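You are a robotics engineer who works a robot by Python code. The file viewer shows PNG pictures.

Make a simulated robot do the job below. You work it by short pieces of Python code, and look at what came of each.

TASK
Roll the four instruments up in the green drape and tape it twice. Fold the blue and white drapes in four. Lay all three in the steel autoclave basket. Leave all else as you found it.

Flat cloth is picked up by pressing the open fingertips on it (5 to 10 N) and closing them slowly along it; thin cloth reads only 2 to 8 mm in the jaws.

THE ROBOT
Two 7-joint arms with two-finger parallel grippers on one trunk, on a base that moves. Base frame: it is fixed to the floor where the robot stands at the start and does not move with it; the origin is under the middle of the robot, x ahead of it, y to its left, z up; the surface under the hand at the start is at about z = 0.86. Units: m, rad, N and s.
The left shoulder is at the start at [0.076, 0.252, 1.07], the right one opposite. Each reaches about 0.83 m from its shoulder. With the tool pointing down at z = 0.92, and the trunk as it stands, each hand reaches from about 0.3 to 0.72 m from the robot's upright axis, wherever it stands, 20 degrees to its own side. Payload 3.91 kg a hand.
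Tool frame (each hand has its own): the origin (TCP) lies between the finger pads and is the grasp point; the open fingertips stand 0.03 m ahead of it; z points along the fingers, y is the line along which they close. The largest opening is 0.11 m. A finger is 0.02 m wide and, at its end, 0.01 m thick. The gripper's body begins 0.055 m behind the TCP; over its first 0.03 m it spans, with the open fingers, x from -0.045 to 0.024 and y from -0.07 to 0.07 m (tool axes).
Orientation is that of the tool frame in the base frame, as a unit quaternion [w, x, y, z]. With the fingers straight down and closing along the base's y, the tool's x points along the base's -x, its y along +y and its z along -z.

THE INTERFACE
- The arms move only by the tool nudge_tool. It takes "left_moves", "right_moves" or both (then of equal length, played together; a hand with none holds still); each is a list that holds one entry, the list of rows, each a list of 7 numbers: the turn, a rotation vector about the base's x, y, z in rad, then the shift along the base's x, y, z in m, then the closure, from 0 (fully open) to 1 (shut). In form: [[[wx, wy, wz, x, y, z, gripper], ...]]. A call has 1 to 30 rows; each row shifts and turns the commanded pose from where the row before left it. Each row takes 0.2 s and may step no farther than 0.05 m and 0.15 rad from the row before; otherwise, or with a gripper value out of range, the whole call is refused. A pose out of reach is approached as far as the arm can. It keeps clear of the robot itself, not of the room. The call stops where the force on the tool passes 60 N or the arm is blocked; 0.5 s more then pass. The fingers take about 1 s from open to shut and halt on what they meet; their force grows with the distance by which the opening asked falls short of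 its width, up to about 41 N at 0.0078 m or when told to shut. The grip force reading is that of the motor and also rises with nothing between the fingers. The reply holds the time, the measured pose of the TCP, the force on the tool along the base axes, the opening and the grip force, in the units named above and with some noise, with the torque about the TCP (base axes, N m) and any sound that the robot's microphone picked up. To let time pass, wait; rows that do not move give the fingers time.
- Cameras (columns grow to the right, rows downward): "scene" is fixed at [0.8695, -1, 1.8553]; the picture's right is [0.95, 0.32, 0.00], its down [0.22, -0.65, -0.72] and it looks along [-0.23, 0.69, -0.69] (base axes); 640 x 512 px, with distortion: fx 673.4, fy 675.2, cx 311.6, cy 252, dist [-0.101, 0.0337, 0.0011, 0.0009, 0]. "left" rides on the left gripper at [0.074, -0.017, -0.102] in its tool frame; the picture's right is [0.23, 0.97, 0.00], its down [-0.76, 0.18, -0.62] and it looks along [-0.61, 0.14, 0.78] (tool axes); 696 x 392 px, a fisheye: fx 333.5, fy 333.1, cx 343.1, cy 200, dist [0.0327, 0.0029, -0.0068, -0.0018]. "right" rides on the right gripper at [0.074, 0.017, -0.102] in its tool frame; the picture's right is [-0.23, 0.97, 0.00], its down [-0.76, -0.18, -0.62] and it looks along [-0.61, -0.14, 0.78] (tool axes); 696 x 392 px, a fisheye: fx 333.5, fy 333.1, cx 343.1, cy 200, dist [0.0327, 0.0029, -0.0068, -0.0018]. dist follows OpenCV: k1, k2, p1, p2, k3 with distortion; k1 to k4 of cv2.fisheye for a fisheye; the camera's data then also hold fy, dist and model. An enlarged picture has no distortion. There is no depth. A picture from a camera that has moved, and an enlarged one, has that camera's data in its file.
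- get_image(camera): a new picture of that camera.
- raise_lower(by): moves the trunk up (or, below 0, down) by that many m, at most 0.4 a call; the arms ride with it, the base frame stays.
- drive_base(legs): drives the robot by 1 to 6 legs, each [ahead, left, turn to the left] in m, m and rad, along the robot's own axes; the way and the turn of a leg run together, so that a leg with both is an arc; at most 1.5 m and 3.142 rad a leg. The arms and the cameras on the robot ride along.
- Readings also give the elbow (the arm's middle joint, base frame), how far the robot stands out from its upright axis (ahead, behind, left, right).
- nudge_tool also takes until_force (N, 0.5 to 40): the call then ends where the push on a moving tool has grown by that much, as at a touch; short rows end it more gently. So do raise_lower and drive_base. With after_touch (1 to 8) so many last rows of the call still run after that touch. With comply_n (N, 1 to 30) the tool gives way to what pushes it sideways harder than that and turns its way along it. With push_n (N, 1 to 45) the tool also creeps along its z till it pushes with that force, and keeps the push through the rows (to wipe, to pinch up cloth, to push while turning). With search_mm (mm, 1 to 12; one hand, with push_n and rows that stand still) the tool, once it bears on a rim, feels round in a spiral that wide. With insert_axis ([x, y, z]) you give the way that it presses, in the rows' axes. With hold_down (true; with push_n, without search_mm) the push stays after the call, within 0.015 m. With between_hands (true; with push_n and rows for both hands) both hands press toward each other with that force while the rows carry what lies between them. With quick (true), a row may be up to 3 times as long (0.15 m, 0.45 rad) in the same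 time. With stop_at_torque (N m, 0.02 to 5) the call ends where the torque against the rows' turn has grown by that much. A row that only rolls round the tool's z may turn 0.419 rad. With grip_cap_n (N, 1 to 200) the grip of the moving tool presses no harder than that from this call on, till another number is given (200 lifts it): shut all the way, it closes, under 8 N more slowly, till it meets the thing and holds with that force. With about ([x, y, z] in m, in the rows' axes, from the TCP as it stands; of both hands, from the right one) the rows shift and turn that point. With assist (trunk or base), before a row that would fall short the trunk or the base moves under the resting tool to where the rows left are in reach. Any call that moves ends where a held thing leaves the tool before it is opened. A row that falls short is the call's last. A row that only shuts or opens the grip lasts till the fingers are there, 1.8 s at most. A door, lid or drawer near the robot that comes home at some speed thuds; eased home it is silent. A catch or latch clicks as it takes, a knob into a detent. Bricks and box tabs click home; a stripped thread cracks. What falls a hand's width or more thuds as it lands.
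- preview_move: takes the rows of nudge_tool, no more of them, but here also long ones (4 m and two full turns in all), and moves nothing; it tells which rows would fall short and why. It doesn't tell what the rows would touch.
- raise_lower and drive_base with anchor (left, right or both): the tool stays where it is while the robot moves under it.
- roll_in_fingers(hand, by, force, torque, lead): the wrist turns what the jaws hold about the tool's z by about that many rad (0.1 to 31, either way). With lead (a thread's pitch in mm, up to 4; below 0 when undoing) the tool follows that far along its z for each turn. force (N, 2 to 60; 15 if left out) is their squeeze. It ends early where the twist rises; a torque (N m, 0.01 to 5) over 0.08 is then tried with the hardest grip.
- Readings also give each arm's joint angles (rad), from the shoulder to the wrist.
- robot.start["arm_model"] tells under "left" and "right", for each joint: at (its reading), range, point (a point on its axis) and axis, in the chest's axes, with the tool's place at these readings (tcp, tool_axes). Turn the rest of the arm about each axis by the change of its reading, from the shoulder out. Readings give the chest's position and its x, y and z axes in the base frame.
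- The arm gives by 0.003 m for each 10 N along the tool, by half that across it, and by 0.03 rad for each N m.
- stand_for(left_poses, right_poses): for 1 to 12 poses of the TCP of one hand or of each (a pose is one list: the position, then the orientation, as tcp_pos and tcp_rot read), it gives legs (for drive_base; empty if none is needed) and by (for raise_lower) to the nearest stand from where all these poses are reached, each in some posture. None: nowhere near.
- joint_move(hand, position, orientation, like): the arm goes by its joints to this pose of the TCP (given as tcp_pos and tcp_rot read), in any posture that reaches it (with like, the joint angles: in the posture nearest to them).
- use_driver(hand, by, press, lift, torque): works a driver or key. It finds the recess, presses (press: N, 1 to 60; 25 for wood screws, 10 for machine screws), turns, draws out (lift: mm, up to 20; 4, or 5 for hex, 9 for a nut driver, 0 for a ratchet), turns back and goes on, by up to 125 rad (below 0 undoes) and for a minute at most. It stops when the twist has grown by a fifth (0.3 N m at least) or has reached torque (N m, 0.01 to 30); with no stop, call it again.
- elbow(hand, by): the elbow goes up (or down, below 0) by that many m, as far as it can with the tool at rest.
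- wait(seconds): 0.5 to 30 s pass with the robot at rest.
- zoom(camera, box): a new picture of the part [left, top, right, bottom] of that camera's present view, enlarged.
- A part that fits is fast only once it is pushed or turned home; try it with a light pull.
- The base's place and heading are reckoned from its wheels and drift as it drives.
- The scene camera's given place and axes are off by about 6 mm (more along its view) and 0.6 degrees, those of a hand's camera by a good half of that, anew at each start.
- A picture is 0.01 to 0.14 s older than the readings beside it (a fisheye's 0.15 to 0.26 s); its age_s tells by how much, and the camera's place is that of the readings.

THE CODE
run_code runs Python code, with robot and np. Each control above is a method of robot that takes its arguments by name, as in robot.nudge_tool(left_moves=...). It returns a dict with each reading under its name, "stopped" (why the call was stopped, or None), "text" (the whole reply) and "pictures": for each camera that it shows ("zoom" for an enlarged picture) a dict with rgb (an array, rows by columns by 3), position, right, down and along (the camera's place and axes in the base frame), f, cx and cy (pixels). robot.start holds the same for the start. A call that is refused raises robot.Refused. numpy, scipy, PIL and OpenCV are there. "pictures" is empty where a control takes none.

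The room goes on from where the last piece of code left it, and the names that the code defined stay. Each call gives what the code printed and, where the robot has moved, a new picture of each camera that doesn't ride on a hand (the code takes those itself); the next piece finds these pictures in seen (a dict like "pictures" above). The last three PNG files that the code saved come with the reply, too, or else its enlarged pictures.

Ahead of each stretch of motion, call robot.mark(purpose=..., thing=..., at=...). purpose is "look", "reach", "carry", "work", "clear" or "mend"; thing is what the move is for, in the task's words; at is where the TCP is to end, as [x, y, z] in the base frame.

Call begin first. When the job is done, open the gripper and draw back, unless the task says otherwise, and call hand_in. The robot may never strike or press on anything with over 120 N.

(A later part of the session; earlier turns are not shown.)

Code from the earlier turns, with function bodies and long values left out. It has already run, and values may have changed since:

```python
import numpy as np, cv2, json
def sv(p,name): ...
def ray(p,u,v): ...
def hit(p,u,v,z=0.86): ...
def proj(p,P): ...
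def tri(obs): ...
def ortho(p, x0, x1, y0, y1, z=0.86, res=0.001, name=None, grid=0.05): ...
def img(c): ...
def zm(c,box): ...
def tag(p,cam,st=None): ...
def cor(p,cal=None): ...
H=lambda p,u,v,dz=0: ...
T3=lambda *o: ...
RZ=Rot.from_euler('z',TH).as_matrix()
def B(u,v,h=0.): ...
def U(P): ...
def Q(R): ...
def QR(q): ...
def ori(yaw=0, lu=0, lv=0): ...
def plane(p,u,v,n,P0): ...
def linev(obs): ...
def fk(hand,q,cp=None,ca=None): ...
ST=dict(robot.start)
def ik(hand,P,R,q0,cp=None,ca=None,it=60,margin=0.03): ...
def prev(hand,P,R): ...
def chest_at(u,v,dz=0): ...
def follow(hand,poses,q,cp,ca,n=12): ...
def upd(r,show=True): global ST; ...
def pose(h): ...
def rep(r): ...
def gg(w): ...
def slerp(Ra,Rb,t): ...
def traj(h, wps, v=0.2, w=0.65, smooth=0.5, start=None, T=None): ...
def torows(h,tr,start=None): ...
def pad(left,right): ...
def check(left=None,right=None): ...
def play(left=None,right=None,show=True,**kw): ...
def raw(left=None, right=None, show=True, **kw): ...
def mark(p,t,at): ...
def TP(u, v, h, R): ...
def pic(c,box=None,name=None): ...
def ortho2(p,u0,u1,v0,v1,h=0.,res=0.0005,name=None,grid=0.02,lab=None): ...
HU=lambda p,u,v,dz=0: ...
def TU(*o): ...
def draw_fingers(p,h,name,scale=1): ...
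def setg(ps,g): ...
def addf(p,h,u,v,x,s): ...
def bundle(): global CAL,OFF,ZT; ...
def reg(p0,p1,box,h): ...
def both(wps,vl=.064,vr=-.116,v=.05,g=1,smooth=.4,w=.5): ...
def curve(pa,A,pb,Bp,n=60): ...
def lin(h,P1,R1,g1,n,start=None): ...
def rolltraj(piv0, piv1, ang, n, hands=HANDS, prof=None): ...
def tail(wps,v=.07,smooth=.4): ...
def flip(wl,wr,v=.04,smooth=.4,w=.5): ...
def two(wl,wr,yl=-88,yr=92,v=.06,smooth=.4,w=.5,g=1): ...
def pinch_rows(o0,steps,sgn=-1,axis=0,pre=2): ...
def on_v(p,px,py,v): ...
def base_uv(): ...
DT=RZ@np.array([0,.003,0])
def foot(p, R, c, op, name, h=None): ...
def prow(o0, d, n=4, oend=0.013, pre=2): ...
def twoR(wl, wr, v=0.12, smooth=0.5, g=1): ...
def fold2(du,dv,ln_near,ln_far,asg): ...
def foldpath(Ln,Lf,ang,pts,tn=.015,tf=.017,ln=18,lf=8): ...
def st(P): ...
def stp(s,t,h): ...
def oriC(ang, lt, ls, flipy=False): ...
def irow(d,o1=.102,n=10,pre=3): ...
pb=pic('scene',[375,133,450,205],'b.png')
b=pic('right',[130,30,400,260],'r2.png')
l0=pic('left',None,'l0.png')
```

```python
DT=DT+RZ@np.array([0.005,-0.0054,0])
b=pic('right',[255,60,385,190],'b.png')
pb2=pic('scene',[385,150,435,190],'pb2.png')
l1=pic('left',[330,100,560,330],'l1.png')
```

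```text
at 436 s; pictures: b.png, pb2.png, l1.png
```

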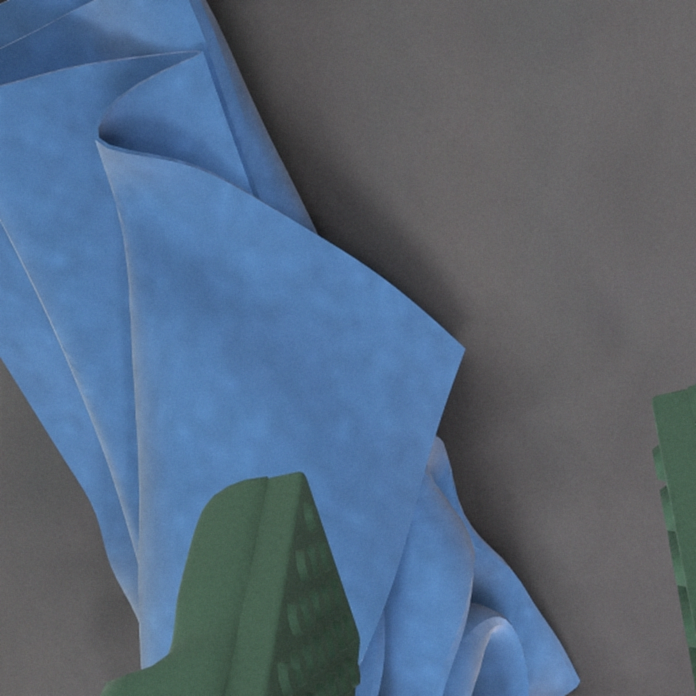

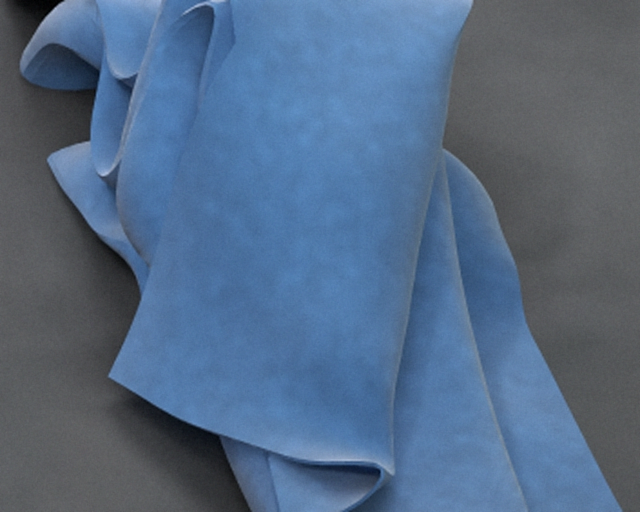

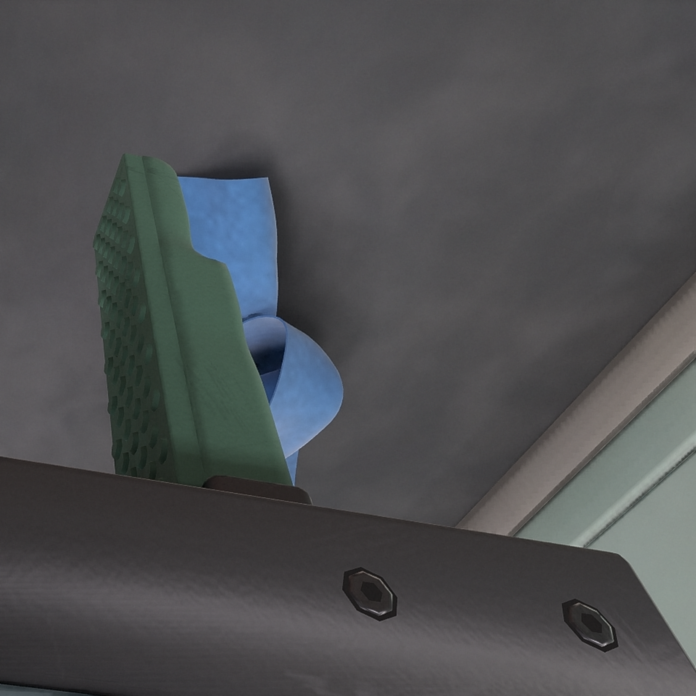

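```python
print('C1',TU((b,465,349),(pb2,109,377)))
print('fold1 at E1',TU((b,98,141),(pb2,394,474)))
for nm,p in (('low a',(316,234)),('low b',(438,436)),('low c',(205,0)),('low d',(580,683))): print(nm,HU(b,*p,0.003))
for nm,p in (('E1',(316,234)),('E1',(400,291)),('E2',(438,436)),('E2',(400,550))): print(nm,HU(b,*p,0.010))
print('scene low a',HU(pb2,220,436,0.003),'low b',HU(pb2,141,296,0.003),'d',TU((b,580,683),(pb2,47,160)))
print('left corner',HU(l1,268,178,0.005),HU(l1,180,178,0.005),HU(l1,277,315,0.005),HU(l1,343,390,0.02))
print('pb corner',HU(pb,125,113,0.005),HU(pb,300,87,0.03),HU(pb,386,121,0.03),HU(pb,220,76,0.01))
```

```text
C1 (array([0.6719, 0.2135, 0.0053]), array([0.0009, 0.0009]))
fold1 at E1 (array([0.7264, 0.1718, 0.0199]), array([0.0004, 0.0004]))
low a [0.6974 0.1937 0.003 ]
low b [0.6794 0.2321 0.003 ]
low c [0.7104 0.1556 0.003 ]
low d [0.6548 0.2879 0.003 ]
E1 [0.6955 0.191  0.01  ]
E1 [0.6823 0.2011 0.01  ]
E2 [0.678  0.2284 0.01  ]
E2 [0.6873 0.2525 0.01  ]
scene low a [0.6935 0.2009 0.003 ] low b [0.6748 0.2431 0.003 ] d (array([0.6537, 0.2885, 0.0013]), array([0.0014, 0.0014]))
left corner [0.6803 0.3634 0.005 ] [0.6494 0.3559 0.005 ] [0.7101 0.3043 0.005 ] [0.7451 0.2838 0.02  ]
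pb corner [0.6382 0.3417 0.005 ] [0.7004 0.3312 0.03  ] [0.7319 0.3147 0.03  ] [0.6706 0.3635 0.01  ]
at 436 s; pictures: none, as the robot has not moved
```

```python
b2=pic('right',[305,170,395,260],'b2.png')
pb3=pic('scene',[383,138,423,170],'pb3.png')
l2=pic('left',[385,135,485,275],'l2.png')
```

```text
at 436 s; pictures: b2.png, pb3.png, l2.png
```

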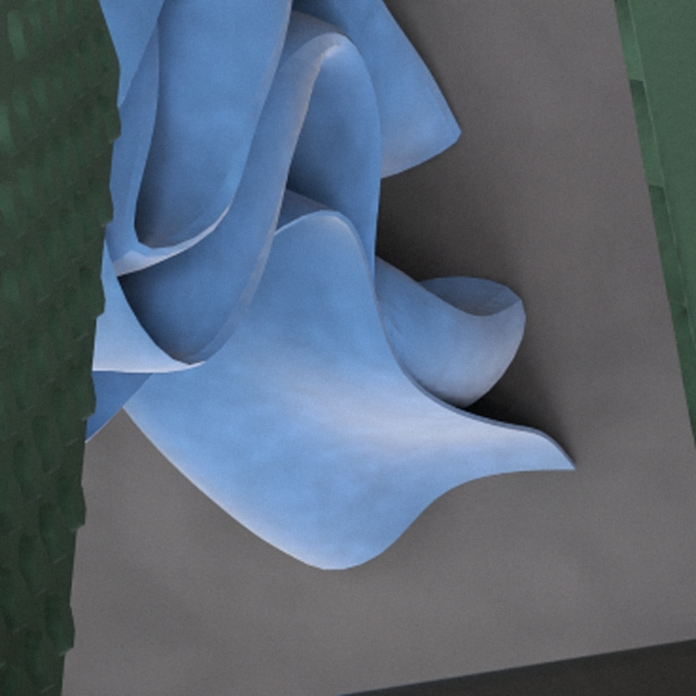

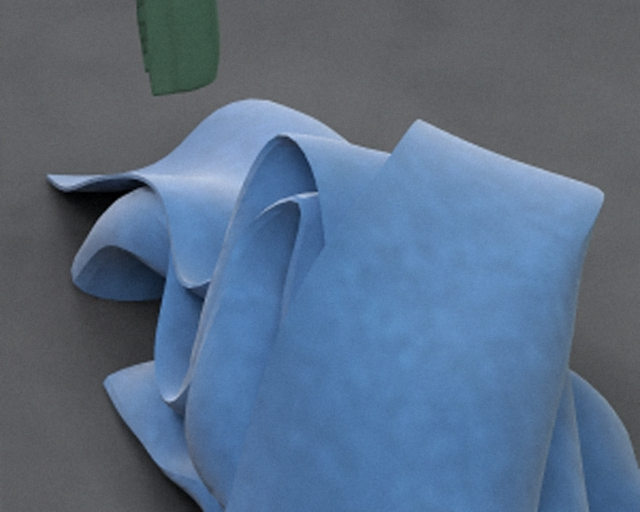

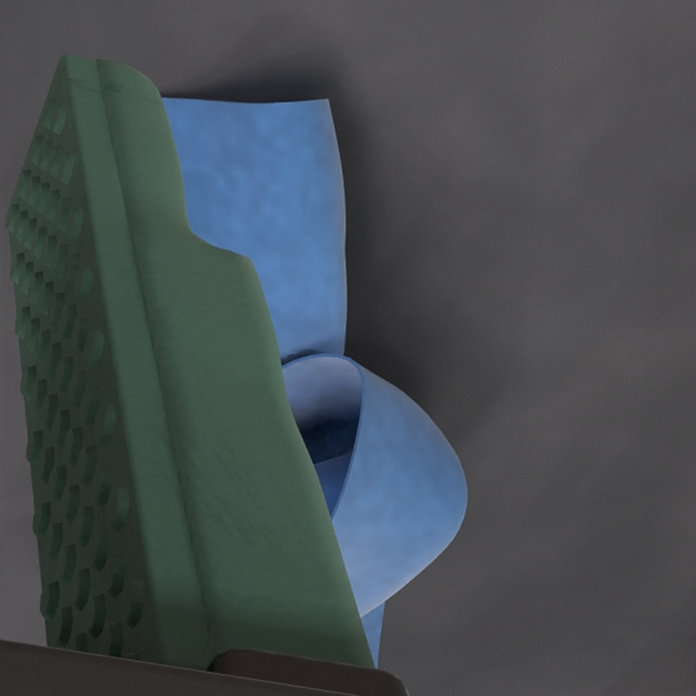

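```python
print('C3',TU((b2,575,468),(pb3,48,176)))
print('round',TU((b2,335,570),(pb3,252,100)),TU((b2,335,570),(l2,329,99)),TU((pb3,252,100),(l2,329,99)))
print('E2 bend',TU((b2,335,212),(pb3,190,290)))
print('E2 mid',TU((b2,420,385),(pb3,152,184)))
print('low pleat',TU((b2,523,300),(pb3,72,275)), 'low pleat top',TU((b2,478,315),(pb3,112,245)))
print('low pleat far',HU(b2,470,405,0.004),HU(b2,510,360,0.004))
print('E3 in left',HU(l2,165,98,0.015),HU(l2,329,99,0.015))
```

```text
C3 (array([0.6385, 0.3482, 0.0014]), array([0.0015, 0.0015]))
round (array([0.6722, 0.3546, 0.0172]), array([0.0018, 0.0018])) (array([0.6767, 0.3657, 0.0091]), array([0.0015, 0.0015])) (array([0.674 , 0.3658, 0.0099]), array([0.0038, 0.0038]))
E2 bend (array([0.6669, 0.2818, 0.0266]), array([0.0012, 0.0012]))
E2 mid (array([0.6576, 0.3087, 0.0284]), array([0.0008, 0.0008]))
low pleat (array([0.6456, 0.3132, 0.0055]), array([0.0012, 0.0012])) low pleat top (array([0.6515, 0.3075, 0.0159]), array([0.0004, 0.0004]))
low pleat far [0.6547 0.335  0.004 ] [0.6488 0.3261 0.004 ]
E3 in left [0.6456 0.3616 0.015 ] [0.6757 0.3686 0.015 ]
at 436 s; pictures: none, as the robot has not moved
```

```python
b3=pic('right',[205,35,365,195],'b3.png')
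R=ori(92,3.5)
for uu in (0.708,):
    tr=traj('right',[(TP(uu,0.210,0.045,R),R,gg(.058)),(TP(uu,0.210,0.002,R),R,gg(.058))])
    print(check(None,tr))
Rl=ori(-65,2,1)
tl=traj('left',[(TP(0.643,0.354,0.05,Rl),Rl,gg(.031)),(TP(0.643,0.354,0.002,Rl),Rl,gg(.031))])
print(check(tl,tr))
foot(b3,R,(0.710,0.210,0.002),0.058,'b3f.png')
print(ST.get('right_ft_torque'),[k for k in ST])
```

```text
every row is in reach
every row is in reach
[0.05, -0.02, 0.01] ['stopped', 'text', 'time_s', 'left_tcp_pos', 'left_tcp_rot', 'left_ft_force', 'left_ft_torque', 'left_opening', 'left_grasp_force', 'left_joint angles', 'left_elbow', 'right_tcp_pos', 'right_tcp_rot', 'right_ft_force', 'right_ft_torque', 'right_opening', 'right_grasp_force', 'right_joint angles', 'right_elbow', 'trunk travel left (down, up)', 'robot x, y, heading', 'stands out', 'chest position', 'chest axes', 'pictures', 'arm_model', "left joints allow a turn about the tool's z of", "right joints allow a turn about the tool's z of", 'stopped in row 5 (left hand)', 'left_mean force', 'right_mean force', 'a touch in row 6; it went on from row 8', 'stops so far', 'stopped in row 6 (left hand)', 'stopped in row 8 (left hand)', 'stopped in row 4 (left hand)', 'stopped in row 6 (right hand)', 'stopped in row 10 (left hand)', 'left_still pressing with', 'stopped in row 3 (left hand)', 'stopped in row 9 (left hand)', 'right hand out of reach, approached as far as the arm can', 'stopped in leg 1']
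at 436 s; pictures: scene, b3.png, b3f.png
```

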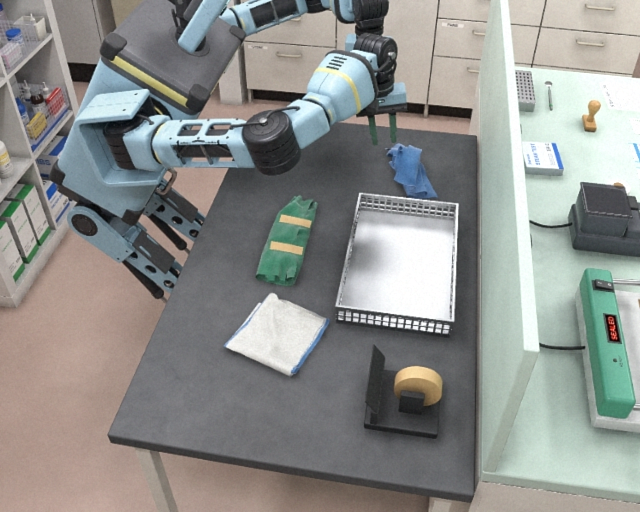

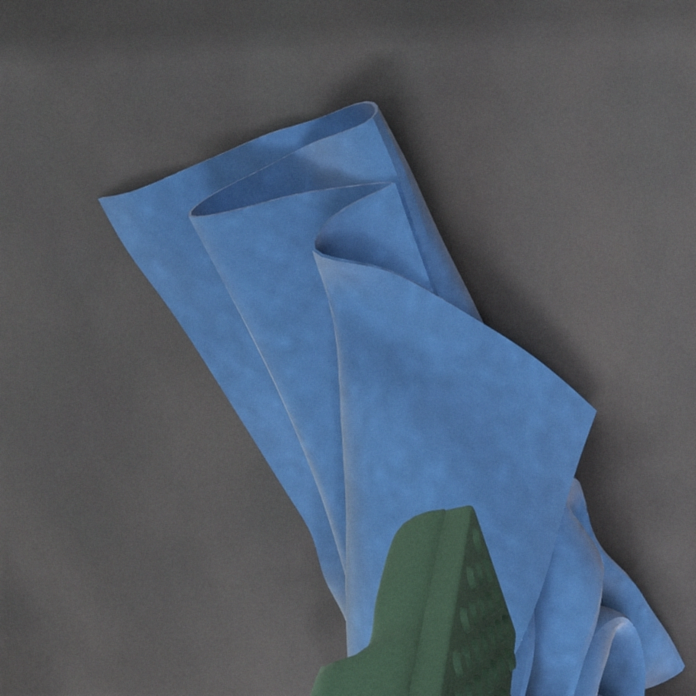

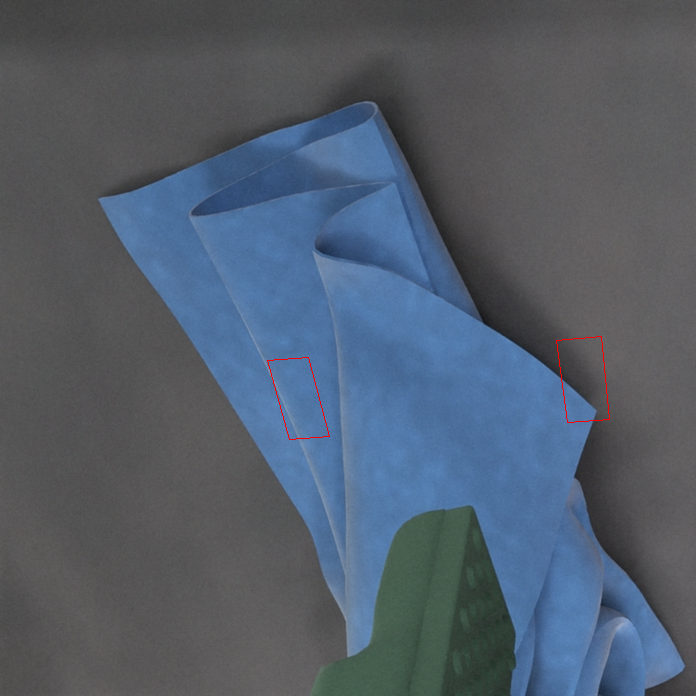

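```python
Rr=ori(104,3.4,0.85); Rl=ori(-65,2,1)
cr=np.array([0.679,0.211])+0.034*np.array([np.cos(np.radians(14)),np.sin(np.radians(14))]); print(cr)
tr=traj('right',[(TP(cr[0],cr[1],0.06,Rr),Rr,gg(.058)),(TP(cr[0],cr[1],0.03,Rr),Rr,gg(.058))],v=.15)
tl=traj('left',[(TP(0.641,0.358,0.075,Rl),Rl,gg(.031)),(TP(0.643,0.354,0.045,Rl),Rl,gg(.031))],v=.15)
c=check(tl,tr); print(c)
if c.startswith('every'):
    mark('reach','blue drape',TP(cr[0],cr[1],0.002,Rr))
    r=play(tl,tr)
    b=pic('right',[200,60,500,360],'b.png'); foot(b,Rr,(cr[0],cr[1],0.002),0.058,'b.png')
    a=pic('left',[230,60,490,320],'a.png'); foot(a,Rl,(0.643,0.354,0.002),0.031,'a.png')
```

```text
[0.712  0.2192]
every row is in reach
t 437.8 stopped: None
  left uvh [0.6425 0.3534 0.0745] tip [0.6435 0.3538 0.0446] z [ 0.03  0.01 -1.  ] F [-0.1  0.  -0.9] open 0.0306 gf 0.0 q [ 2.22  0.43 -1.57  1.42  1.62 -1.62 -0.13]
  right uvh [0.7102 0.2191 0.0597] tip [0.712  0.2196 0.0298] z [ 0.06  0.01 -1.  ] F [-0.2 -0.4  0.3] open 0.057 gf 0.0 q [ 2.15 -0.05 -1.47  0.73  1.48 -1.6  -1.04]
  | left joints allow a turn about the tool's z of: [2.793, -3.142]
  | right joints allow a turn about the tool's z of: [4.014, -1.92]
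  | stops so far: 2, the hardest at 64 N
at 438 s; pictures: scene, b.png, a.png
```

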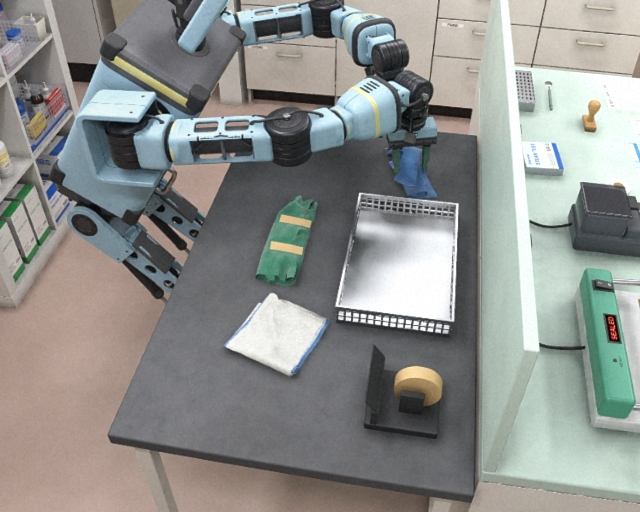

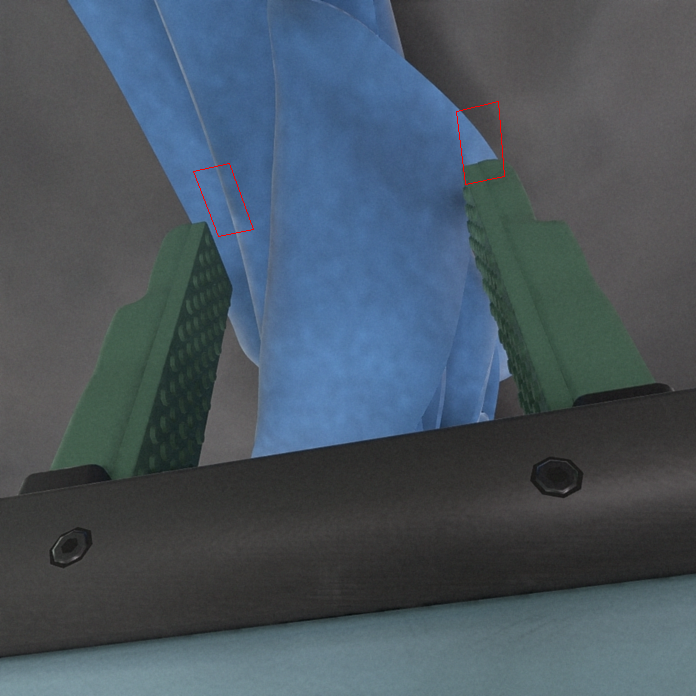

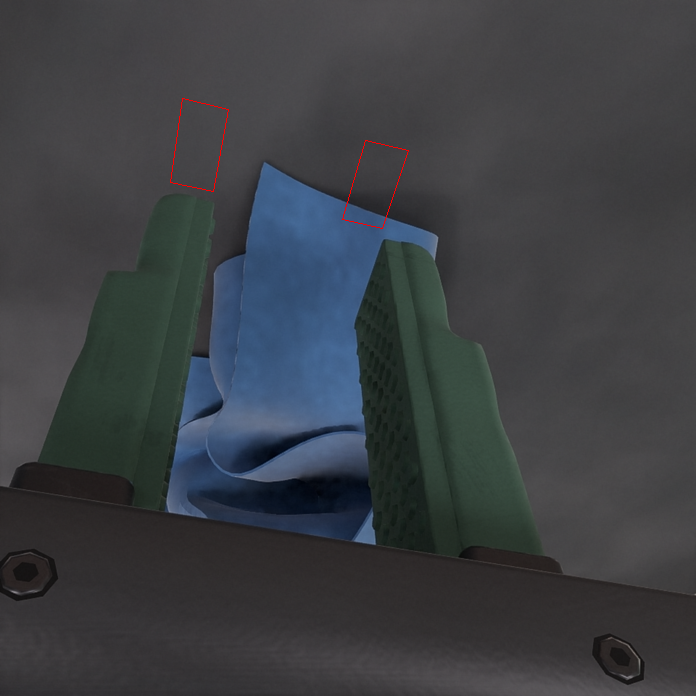

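```python
d=np.array([-np.cos(np.radians(14)),-np.sin(np.radians(14)),0])
cr2=cr+np.array([0.0005,0.0])
mark('work','blue drape',TP(cr2[0]+d[0]*.018,cr2[1]+d[1]*.018,0.003,Rr))
r=play(None,traj('right',[(TP(cr2[0],cr2[1],0.0045,Rr),Rr,gg(.058))],v=.05,smooth=.3))
rows=[[0,0,0,0,0,0,gg(.058)] for _ in range(3)]; o=.058
for s_ in np.linspace(.058,.094,7)[1:]:
    rows.append([0,0,0,*(d*(s_-o)/2),gg(s_)]); o=s_
r=raw(None,rows,push_n=4)
print(ST['right_ft_torque'])
b=pic('right',[200,60,540,400],'b.png')
a=pic('left',[230,60,490,320],'a.png')
```

```text
t 439.1 stopped: None
  left uvh [0.6425 0.3535 0.075 ] tip [0.6434 0.3539 0.0451] z [ 0.03  0.01 -1.  ] F [-0.1 -0.1 -0.8] open 0.0306 gf 0.0 q [ 2.23  0.43 -1.57  1.42  1.62 -1.62 -0.13]
  right uvh [0.7104 0.219  0.0345] tip [0.7123 0.2194 0.0046] z [ 0.06  0.01 -1.  ] F [-0.3 -0.5  0.2] open 0.057 gf 0.1 q [ 2.11 -0.04 -1.48  0.74  1.46 -1.57 -1.04]
  | right joints allow a turn about the tool's z of: [4.014, -1.92]
  | stops so far: 2, the hardest at 64 N
t 441.2 stopped: None
  left uvh [0.6423 0.3535 0.075 ] tip [0.6432 0.354  0.0451] z [ 0.03  0.01 -1.  ] F [-0.1 -0.1 -0.5] open 0.0306 gf 0.0 q [ 2.23  0.43 -1.57  1.42  1.62 -1.62 -0.13]
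  right uvh [0.6943 0.2147 0.0331] tip [0.6958 0.215  0.0032] z [ 0.05  0.01 -1.  ] F [0.7 0.1 5.5] open 0.0935 gf 0.1 q [ 2.1   0.02 -1.47  0.89  1.45 -1.59 -0.96]
  | right joints allow a turn about the tool's z of: [4.014, -1.92]
  | stops so far: 2, the hardest at 64 N
[-0.01, 0.2, -0.01]
Traceback (most recent call last):
  File "code210", line 11, in <module>
    b=pic('right',[200,60,540,400],'b.png')
  File "code12", line 77, in pic
    p=img(c) if box is None else zm(c,box)
                                 ~~^^^^^^^
  File "code2", line 57, in zm
    def zm(c,box): return robot.zoom(camera=c,box=[int(b) for b in box])['pictures']['zoom']
                          ~~~~~~~~~~^^^^^^^^^^^^^^^^^^^^^^^^^^^^^^^^^^^^
Refused: 400 is not a number from 0 to 392
at 441 s; pictures: scene
```

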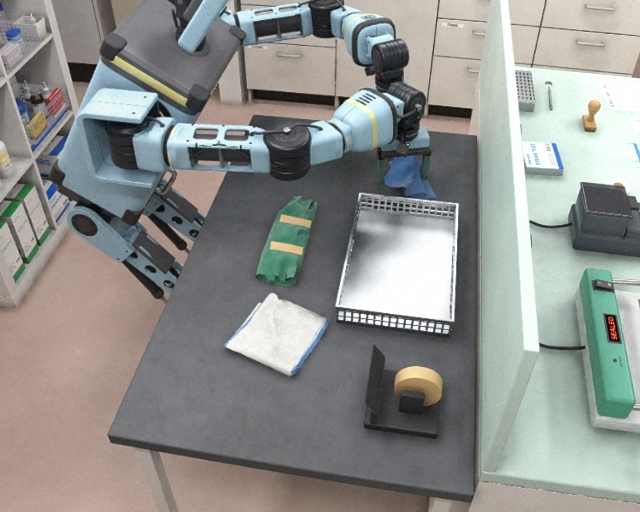

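```python
b=pic('right',[190,40,530,380],'b.png')
a=pic('left',[230,60,490,320],'a.png')
pb=pic('scene',[370,140,450,204],'pb.png')
```

```text
at 441 s; pictures: b.png, a.png, pb.png
```

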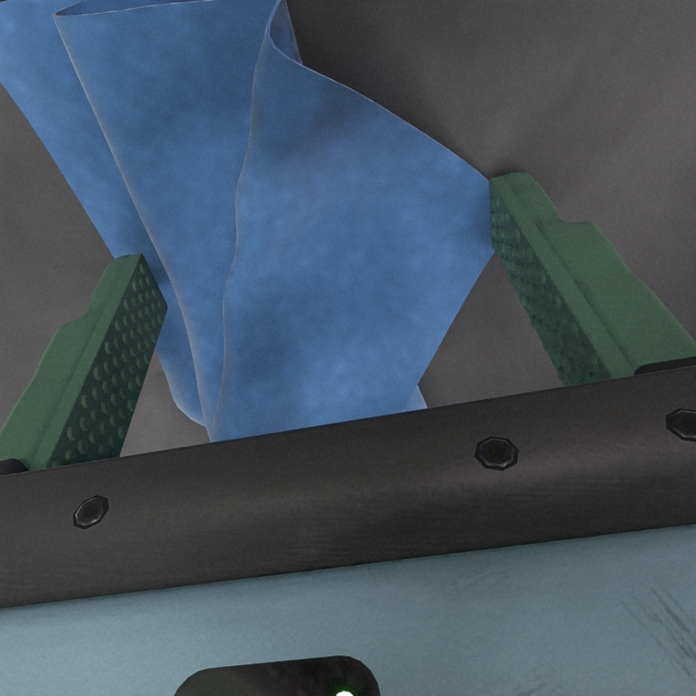

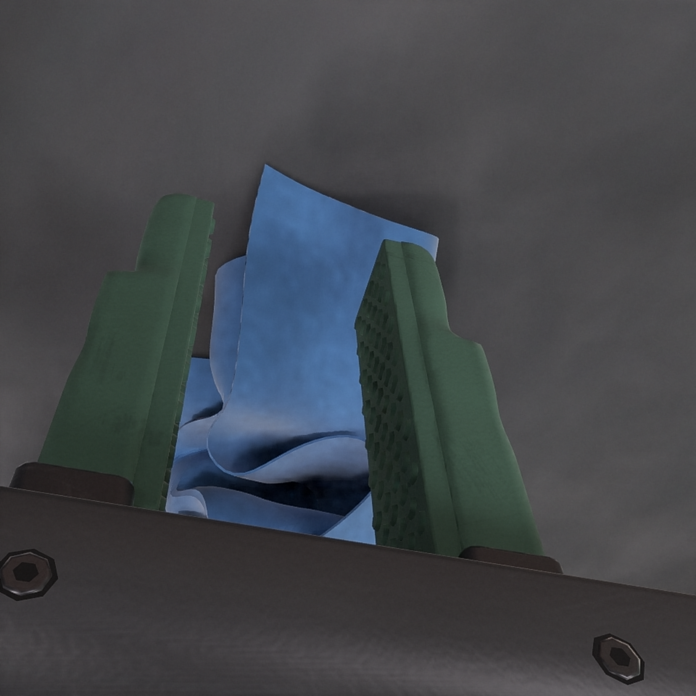

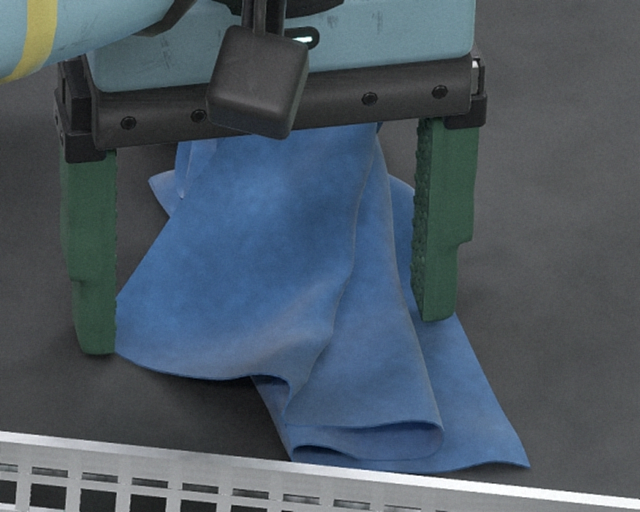

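```python
rep(ST)
print('E2',HU(b,494,252,.002),HU(b,456,315,.003),HU(b,418,385,.006))
print('E1',HU(b,490,180,.002),HU(b,400,118,.004),HU(b,300,65,.008))
print('low',HU(b,300,62,.003),HU(b,420,388,.003))
print('scene E2',HU(pb,117,297,.002),HU(pb,170,217,.005),'E1',HU(pb,116,352,.002),HU(pb,180,376,.002))
print('C3 tri',TU((a,264,164),(pb3,48,176)),TU((a,264,164),(b2,575,468)))
for h in (.002,.005): print('C3',h,HU(a,264,164,h))
print('E3 end',TU((a,438,238),(l2,329,99)),HU(a,438,238,.008),HU(a,350,207,.005))
print('E2',HU(a,254,200,.005),HU(a,247,255,.012),HU(a,240,330,.02))
print('low pleat',HU(a,245,256,.003),HU(a,216,270,.004))
```

```text
t 441.2 stopped: None
  left uvh [0.6423 0.3535 0.075 ] tip [0.6432 0.354  0.0451] z [ 0.03  0.01 -1.  ] F [-0.1 -0.1 -0.5] open 0.0306 gf 0.0 q [ 2.23  0.43 -1.57  1.42  1.62 -1.62 -0.13]
  right uvh [0.6943 0.2147 0.0331] tip [0.6958 0.215  0.0032] z [ 0.05  0.01 -1.  ] F [0.7 0.1 5.5] open 0.0935 gf 0.1 q [ 2.1   0.02 -1.47  0.89  1.45 -1.59 -0.96]
E2 [0.6487 0.2149 0.002 ] [0.6553 0.2362 0.003 ] [0.6631 0.2627 0.006 ]
E1 [0.6542 0.1944 0.002 ] [0.6782 0.1791 0.004 ] [0.7009 0.1673 0.008 ]
low [0.7012 0.168  0.003 ] [0.6615 0.267  0.003 ]
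scene E2 [0.6487 0.224  0.002 ] [0.6612 0.2643 0.005 ] E1 [0.6511 0.1961 0.002 ] [0.6715 0.1873 0.002 ]
C3 tri (array([ 0.638 ,  0.3502, -0.0004]), array([0.0009, 0.0009])) (array([ 0.6394,  0.3504, -0.0003]), array([0.0006, 0.0006]))
C3 0.002 [0.6382 0.3512 0.002 ]
C3 0.005 [0.6375 0.3523 0.005 ]
E3 end (array([0.6819, 0.3623, 0.0032]), array([0.0009, 0.0009])) [0.6804 0.3633 0.008 ] [0.6597 0.3559 0.005 ]
E2 [0.6409 0.3438 0.005 ] [0.6458 0.3344 0.012 ] [0.6538 0.3208 0.02  ]
low pleat [0.6485 0.3295 0.003 ] [0.6447 0.3224 0.004 ]
at 441 s; pictures: none, as the robot has not moved
```

```python
Rr0=Rr
Rr=oriC(-17,1.0,0); Rr=ori(73,1.0*np.cos(np.radians(-17)),1.0*np.sin(np.radians(-17)))
Rl=ori(-73,2.2*np.cos(np.radians(17)),2.2*np.sin(np.radians(17)))
cR=np.array([0.6579,0.2055]); cL=np.array([0.6509,0.3515])
tr=traj('right',[(TP(0.6958,0.215,0.03,Rr0),Rr0,gg(.094),.08),(TP(cR[0],cR[1],0.032,Rr),Rr,gg(.031)),(TP(cR[0],cR[1],0.02,Rr),Rr,gg(.031),.06)],v=.12,smooth=.4)
tl=traj('left',[(TP(cL[0],cL[1],0.04,Rl),Rl,gg(.031)),(TP(cL[0],cL[1],0.024,Rl),Rl,gg(.031))],v=.05,T=len(tr)*.2)
c=check(tl,tr); print(c)
if c.startswith('every'):
    mark('reach','blue drape',TP(cR[0],cR[1],0.001,Rr))
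    r=play(tl,tr)
    b=pic('right',[230,60,490,320],'b.png'); foot(b,Rr,(cR[0],cR[1],0.001),0.031,'b.png')
    a=pic('left',[230,60,490,320],'a.png'); foot(a,Rl,(cL[0],cL[1],0.002),0.031,'a.png')
    pb=pic('scene',[370,130,450,194],'pb.png')
```

```text
every row is in reach
t 443.5 stopped: None
  left uvh [0.6495 0.3516 0.0541] tip [0.6508 0.352  0.0242] z [ 0.04  0.01 -1.  ] F [-0.2  0.  -0.9] open 0.0306 gf 0.0 q [ 2.19  0.42 -1.57  1.4   1.58 -1.59 -0.27]
  right uvh [0.6566 0.2056 0.048 ] tip [0.6572 0.2053 0.018 ] z [ 0.02 -0.01 -1.  ] F [-0.3 -0.7  0.2] open 0.0312 gf 0.0 q [ 2.1   0.12 -1.44  1.13  1.47 -1.67 -0.29]
  | left joints allow a turn about the tool's z of: [2.618, -3.142]
  | right joints allow a turn about the tool's z of: [3.316, -2.618]
  | stops so far: 2, the hardest at 64 N
at 443 s; pictures: scene, b.png, a.png, pb.png
```

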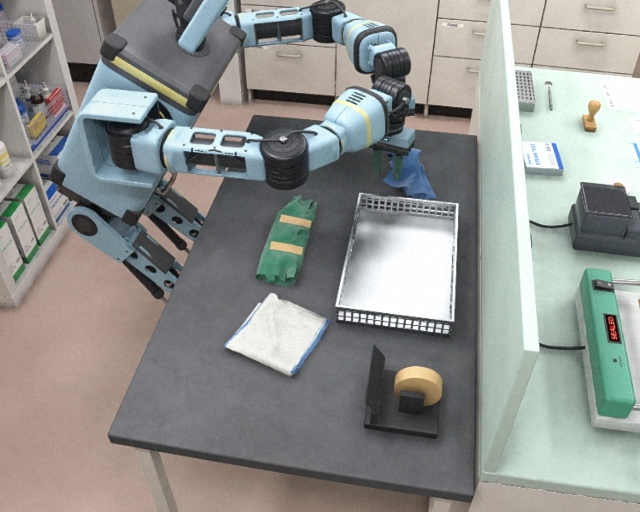

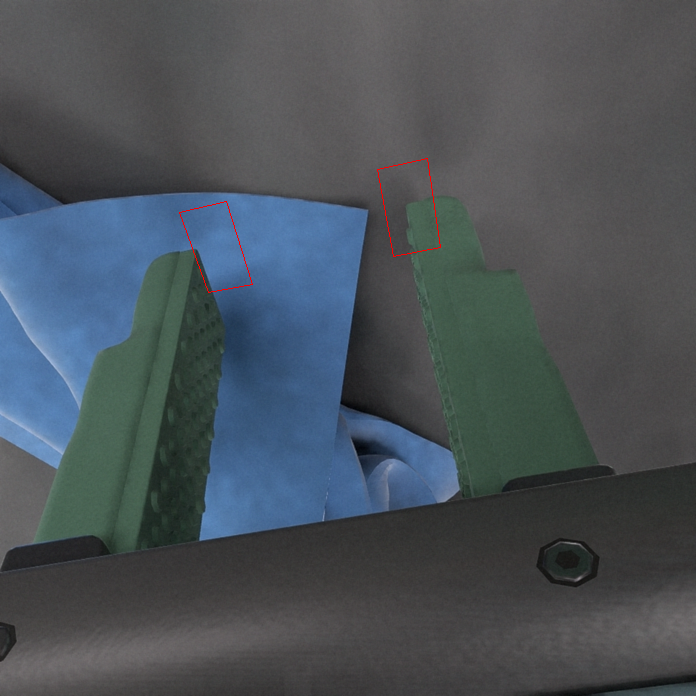

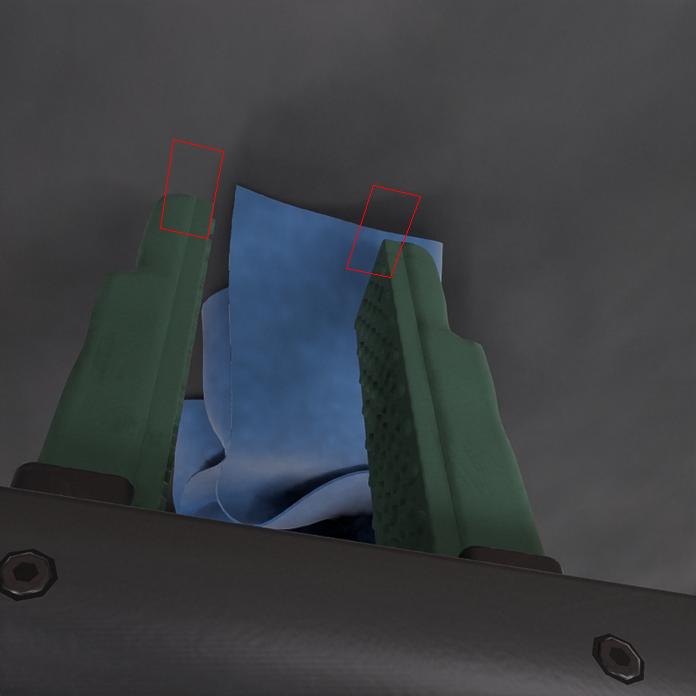

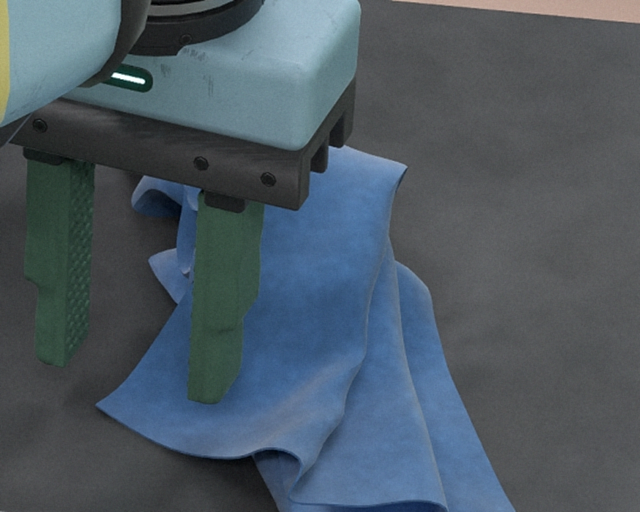

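```python
print('C1',TU((b,367,210),(pb,96,405)),HU(b,367,210,.002))
print('E2',HU(b,355,300,.005),HU(b,341,403,.008),'E1',HU(b,280,196,.003),HU(b,200,192,.004),HU(b,100,200,.005))
print('low',HU(b,58,205,.003),HU(b,0,165,.003),HU(b,342,403,.003))
print('C3',HU(a,236,185,.001),'E3',HU(a,350,226,.004),HU(a,442,243,.006))
for hd,p,nm in(('right',b,'b.png'),('left',a,'a.png')):
    P,R=pose(hd); foot(p,R,U(P+R[:,2]*.03),ST[hd+'_opening'],nm)
```

```text
C1 (array([0.6445, 0.2052, 0.0049]), array([0.0006, 0.0006])) [0.6456 0.2068 0.002 ]
E2 [0.657  0.2231 0.005 ] [0.6722 0.245  0.008 ] E1 [0.6591 0.1951 0.003 ] [0.6722 0.1862 0.004 ] [0.6902 0.1774 0.005 ]
low [0.6993 0.1747 0.003 ] [0.7036 0.1624 0.003 ] [0.6739 0.2489 0.003 ]
C3 [0.6388 0.3511 0.001 ] E3 [0.6632 0.356  0.004 ] [0.6815 0.3631 0.006 ]
at 443 s; pictures: b.png, a.png
```

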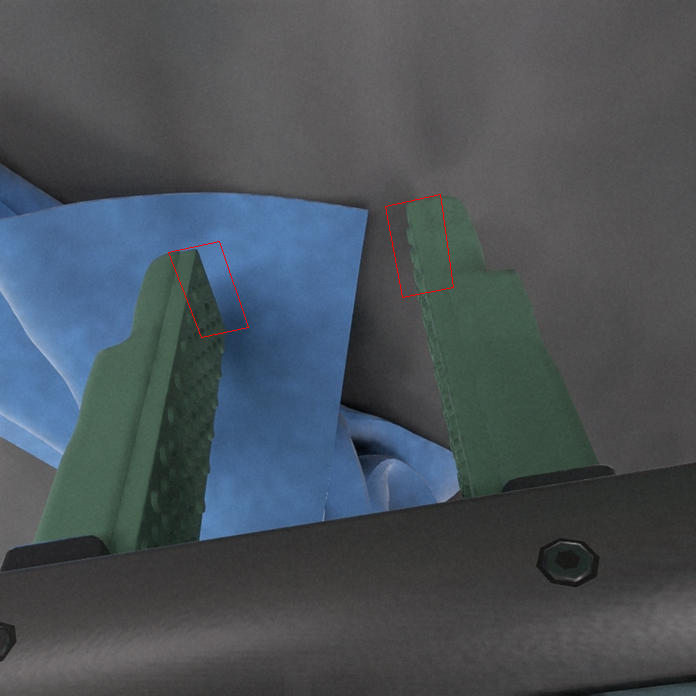

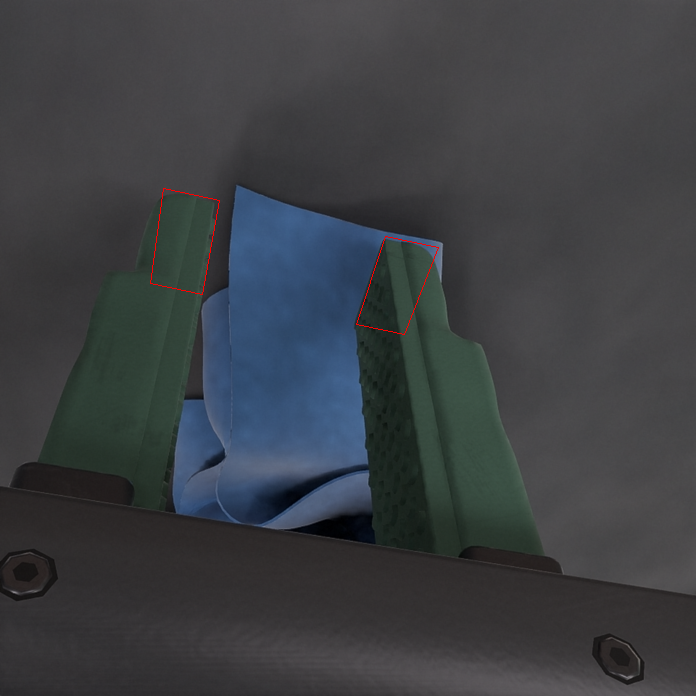

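```python
b=pic('right',[230,60,490,320],'b.png'); 
P,R=pose('right'); foot(b,R,U(P+R[:,2]*.03),ST['right_opening'],'b.png')
print(b.get('age_s'))
```

```text
0.162
at 443 s; pictures: b.png
```

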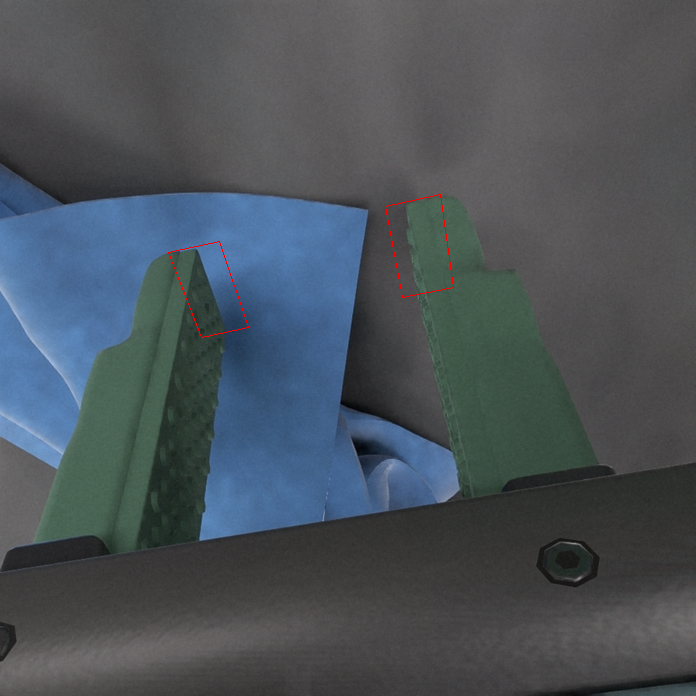

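```python
Rr=ori(60,1.0*np.cos(np.radians(-30)),1.0*np.sin(np.radians(-30)))
cR=np.array([0.659,0.2071]); cL=np.array([0.6515,0.3496])
tr=traj('right',[(TP(cR[0],cR[1],0.011,Rr),Rr,gg(.031)),(TP(cR[0],cR[1],0.002,Rr),Rr,gg(.031))],v=.04,smooth=.3)
tl=traj('left',[(TP(cL[0],cL[1],0.018,Rl),Rl,gg(.031)),(TP(cL[0],cL[1],0.004,Rl),Rl,gg(.031))],v=.04,smooth=.3,T=len(tr)*.2)
c=check(tl,tr); print(c)
if c.startswith('every'):
    r=play(tl,tr)
    b=pic('right',[230,60,490,320],'b.png')
    a=pic('left',[230,60,490,320],'a.png')
    print(ST['left_ft_torque'],ST['right_ft_torque'])
```

```text
every row is in reach
t 445.0 stopped: None
  left uvh [0.6508 0.3489 0.0339] tip [0.652  0.3492 0.004 ] z [ 0.04  0.01 -1.  ] F [-0.3 -0.2 -0.4] open 0.0306 gf 0.1 q [ 2.15  0.41 -1.58  1.39  1.56 -1.56 -0.28]
  right uvh [0.6593 0.207  0.0314] tip [0.6598 0.2067 0.0014] z [ 0.02 -0.01 -1.  ] F [-0.3 -0.4  0.3] open 0.0308 gf 0.1 q [ 2.07  0.11 -1.44  1.11  1.44 -1.66 -0.07]
  | left joints allow a turn about the tool's z of: [2.618, -3.316]
  | right joints allow a turn about the tool's z of: [3.142, -2.793]
  | stops so far: 2, the hardest at 64 N
[0.03, -0.04, 0.0] [0.04, -0.04, 0.01]
at 445 s; pictures: scene, b.png, a.png
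```

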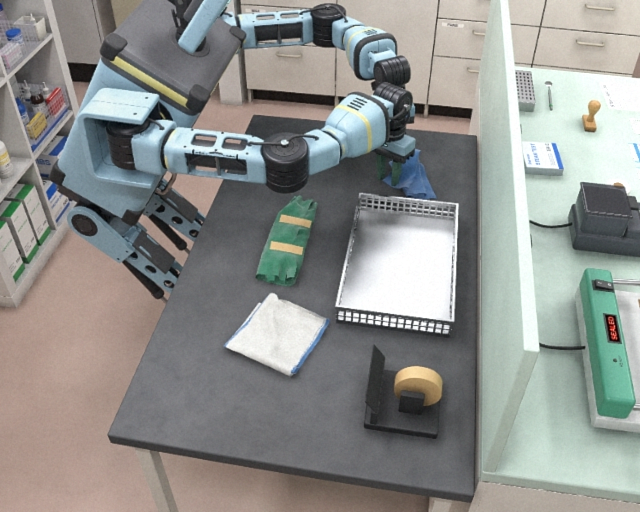

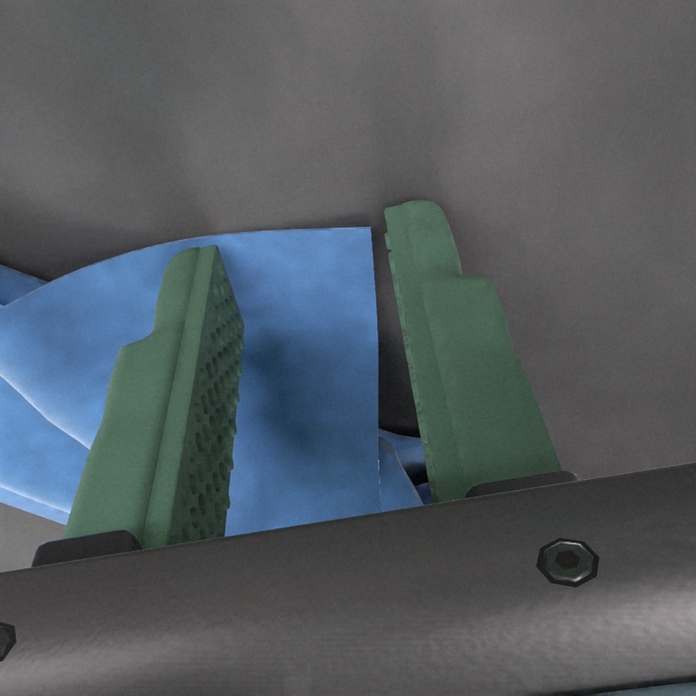

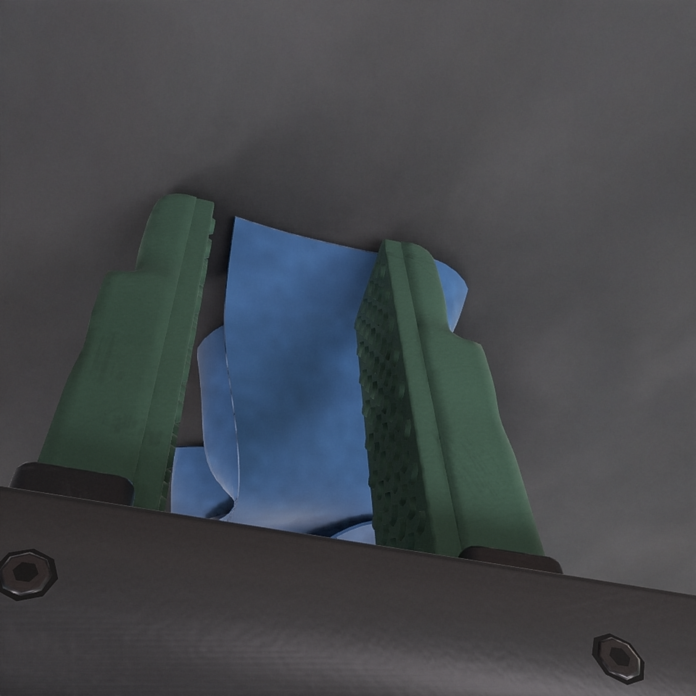

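```python
cL2=cL+0.0045*np.array([np.cos(np.radians(107)),np.sin(np.radians(107))])
tl=traj('left',[(TP(cL[0],cL[1],0.014,Rl),Rl,gg(.031)),(TP(cL2[0],cL2[1],0.014,Rl),Rl,gg(.031)),(TP(cL2[0],cL2[1],0.0035,Rl),Rl,gg(.031))],v=.035,smooth=.2)
r=play(tl,None)
a=pic('left',[230,60,490,320],'a.png')
```

```text
t 446.2 stopped: None
  left uvh [0.6487 0.3533 0.0337] tip [0.6497 0.3536 0.0038] z [ 0.03  0.01 -1.  ] F [-0.6 -0.3 -0.3] open 0.0306 gf 0.1 q [ 2.15  0.42 -1.58  1.4   1.56 -1.57 -0.29]
  right uvh [0.6592 0.207  0.0315] tip [0.6597 0.2067 0.0015] z [ 0.02 -0.01 -1.  ] F [-0.3 -0.4  0.3] open 0.0308 gf 0.1 q [ 2.07  0.11 -1.44  1.11  1.45 -1.66 -0.07]
  | left joints allow a turn about the tool's z of: [2.618, -3.316]
  | stops so far: 2, the hardest at 64 N
at 446 s; pictures: scene, a.png
```

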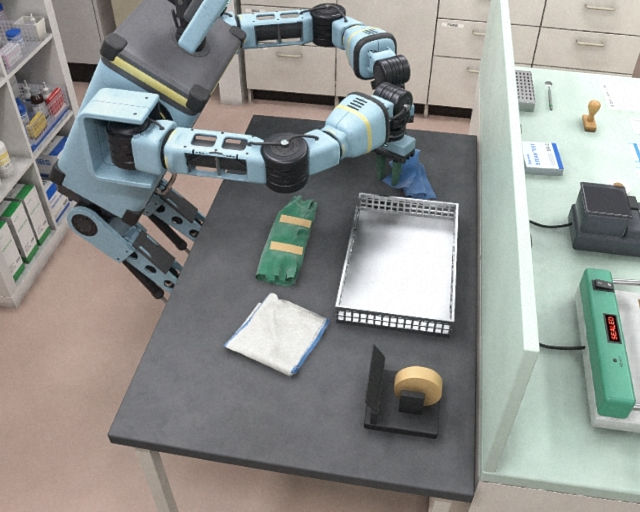

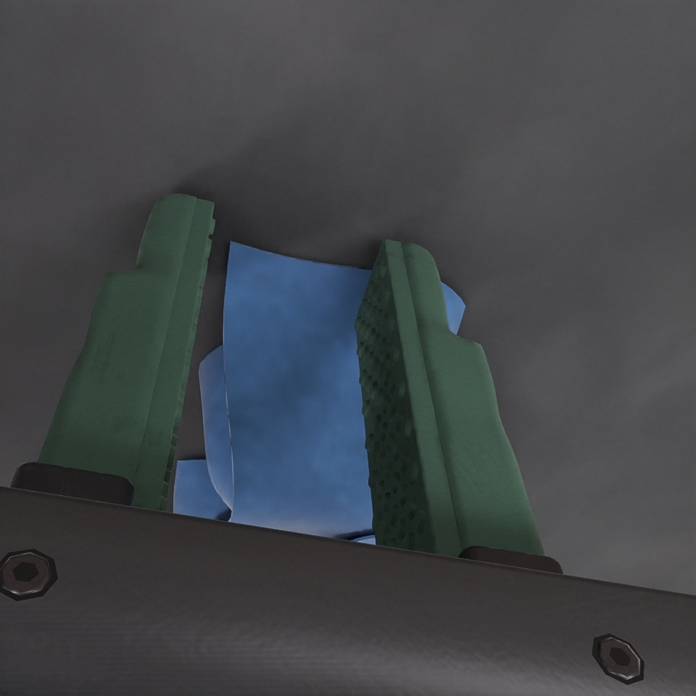

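```python
dl=[-np.cos(np.radians(17)),-np.sin(np.radians(17)),0]; dr=[-np.cos(np.radians(-30)),-np.sin(np.radians(-30)),0]
mark('reach','blue drape',TP(cR[0]+dr[0]*.014,cR[1]+dr[1]*.014,0.001,Rr))
r=raw(prow(.031,dl,n=4,pre=3),prow(.031,dr,n=4,pre=3),push_n=7,grip_cap_n=31)
print(ST['left_ft_torque'],ST['right_ft_torque'])
b=pic('right',[230,60,490,320],'b.png')
a=pic('left',[230,60,490,320],'a.png')
pb=pic('scene',[365,130,445,194],'pb.png')
```

```text
t 448.6 stopped: None
  left uvh [0.6369 0.349  0.0327] tip [0.6382 0.3491 0.0028] z [ 0.04  0.   -1.  ] F [1.6 0.3 7. ] open 0.0015 gf 28.5 q [ 2.14  0.44 -1.57  1.46  1.55 -1.56 -0.24]
  right uvh [0.6461 0.2135 0.0306] tip [0.6468 0.2134 0.0006] z [ 0.02 -0.   -1.  ] F [ 0.2 -0.6  8. ] open 0.002 gf 31.3 q [ 2.06  0.12 -1.43  1.18  1.44 -1.66 -0.02]
  | left joints allow a turn about the tool's z of: [2.618, -3.142]
  | right joints allow a turn about the tool's z of: [2.967, -2.967]
  | stops so far: 2, the hardest at 64 N
[-0.02, -0.09, 0.01] [-0.01, -0.02, 0.01]
at 449 s; pictures: scene, b.png, a.png, pb.png
```

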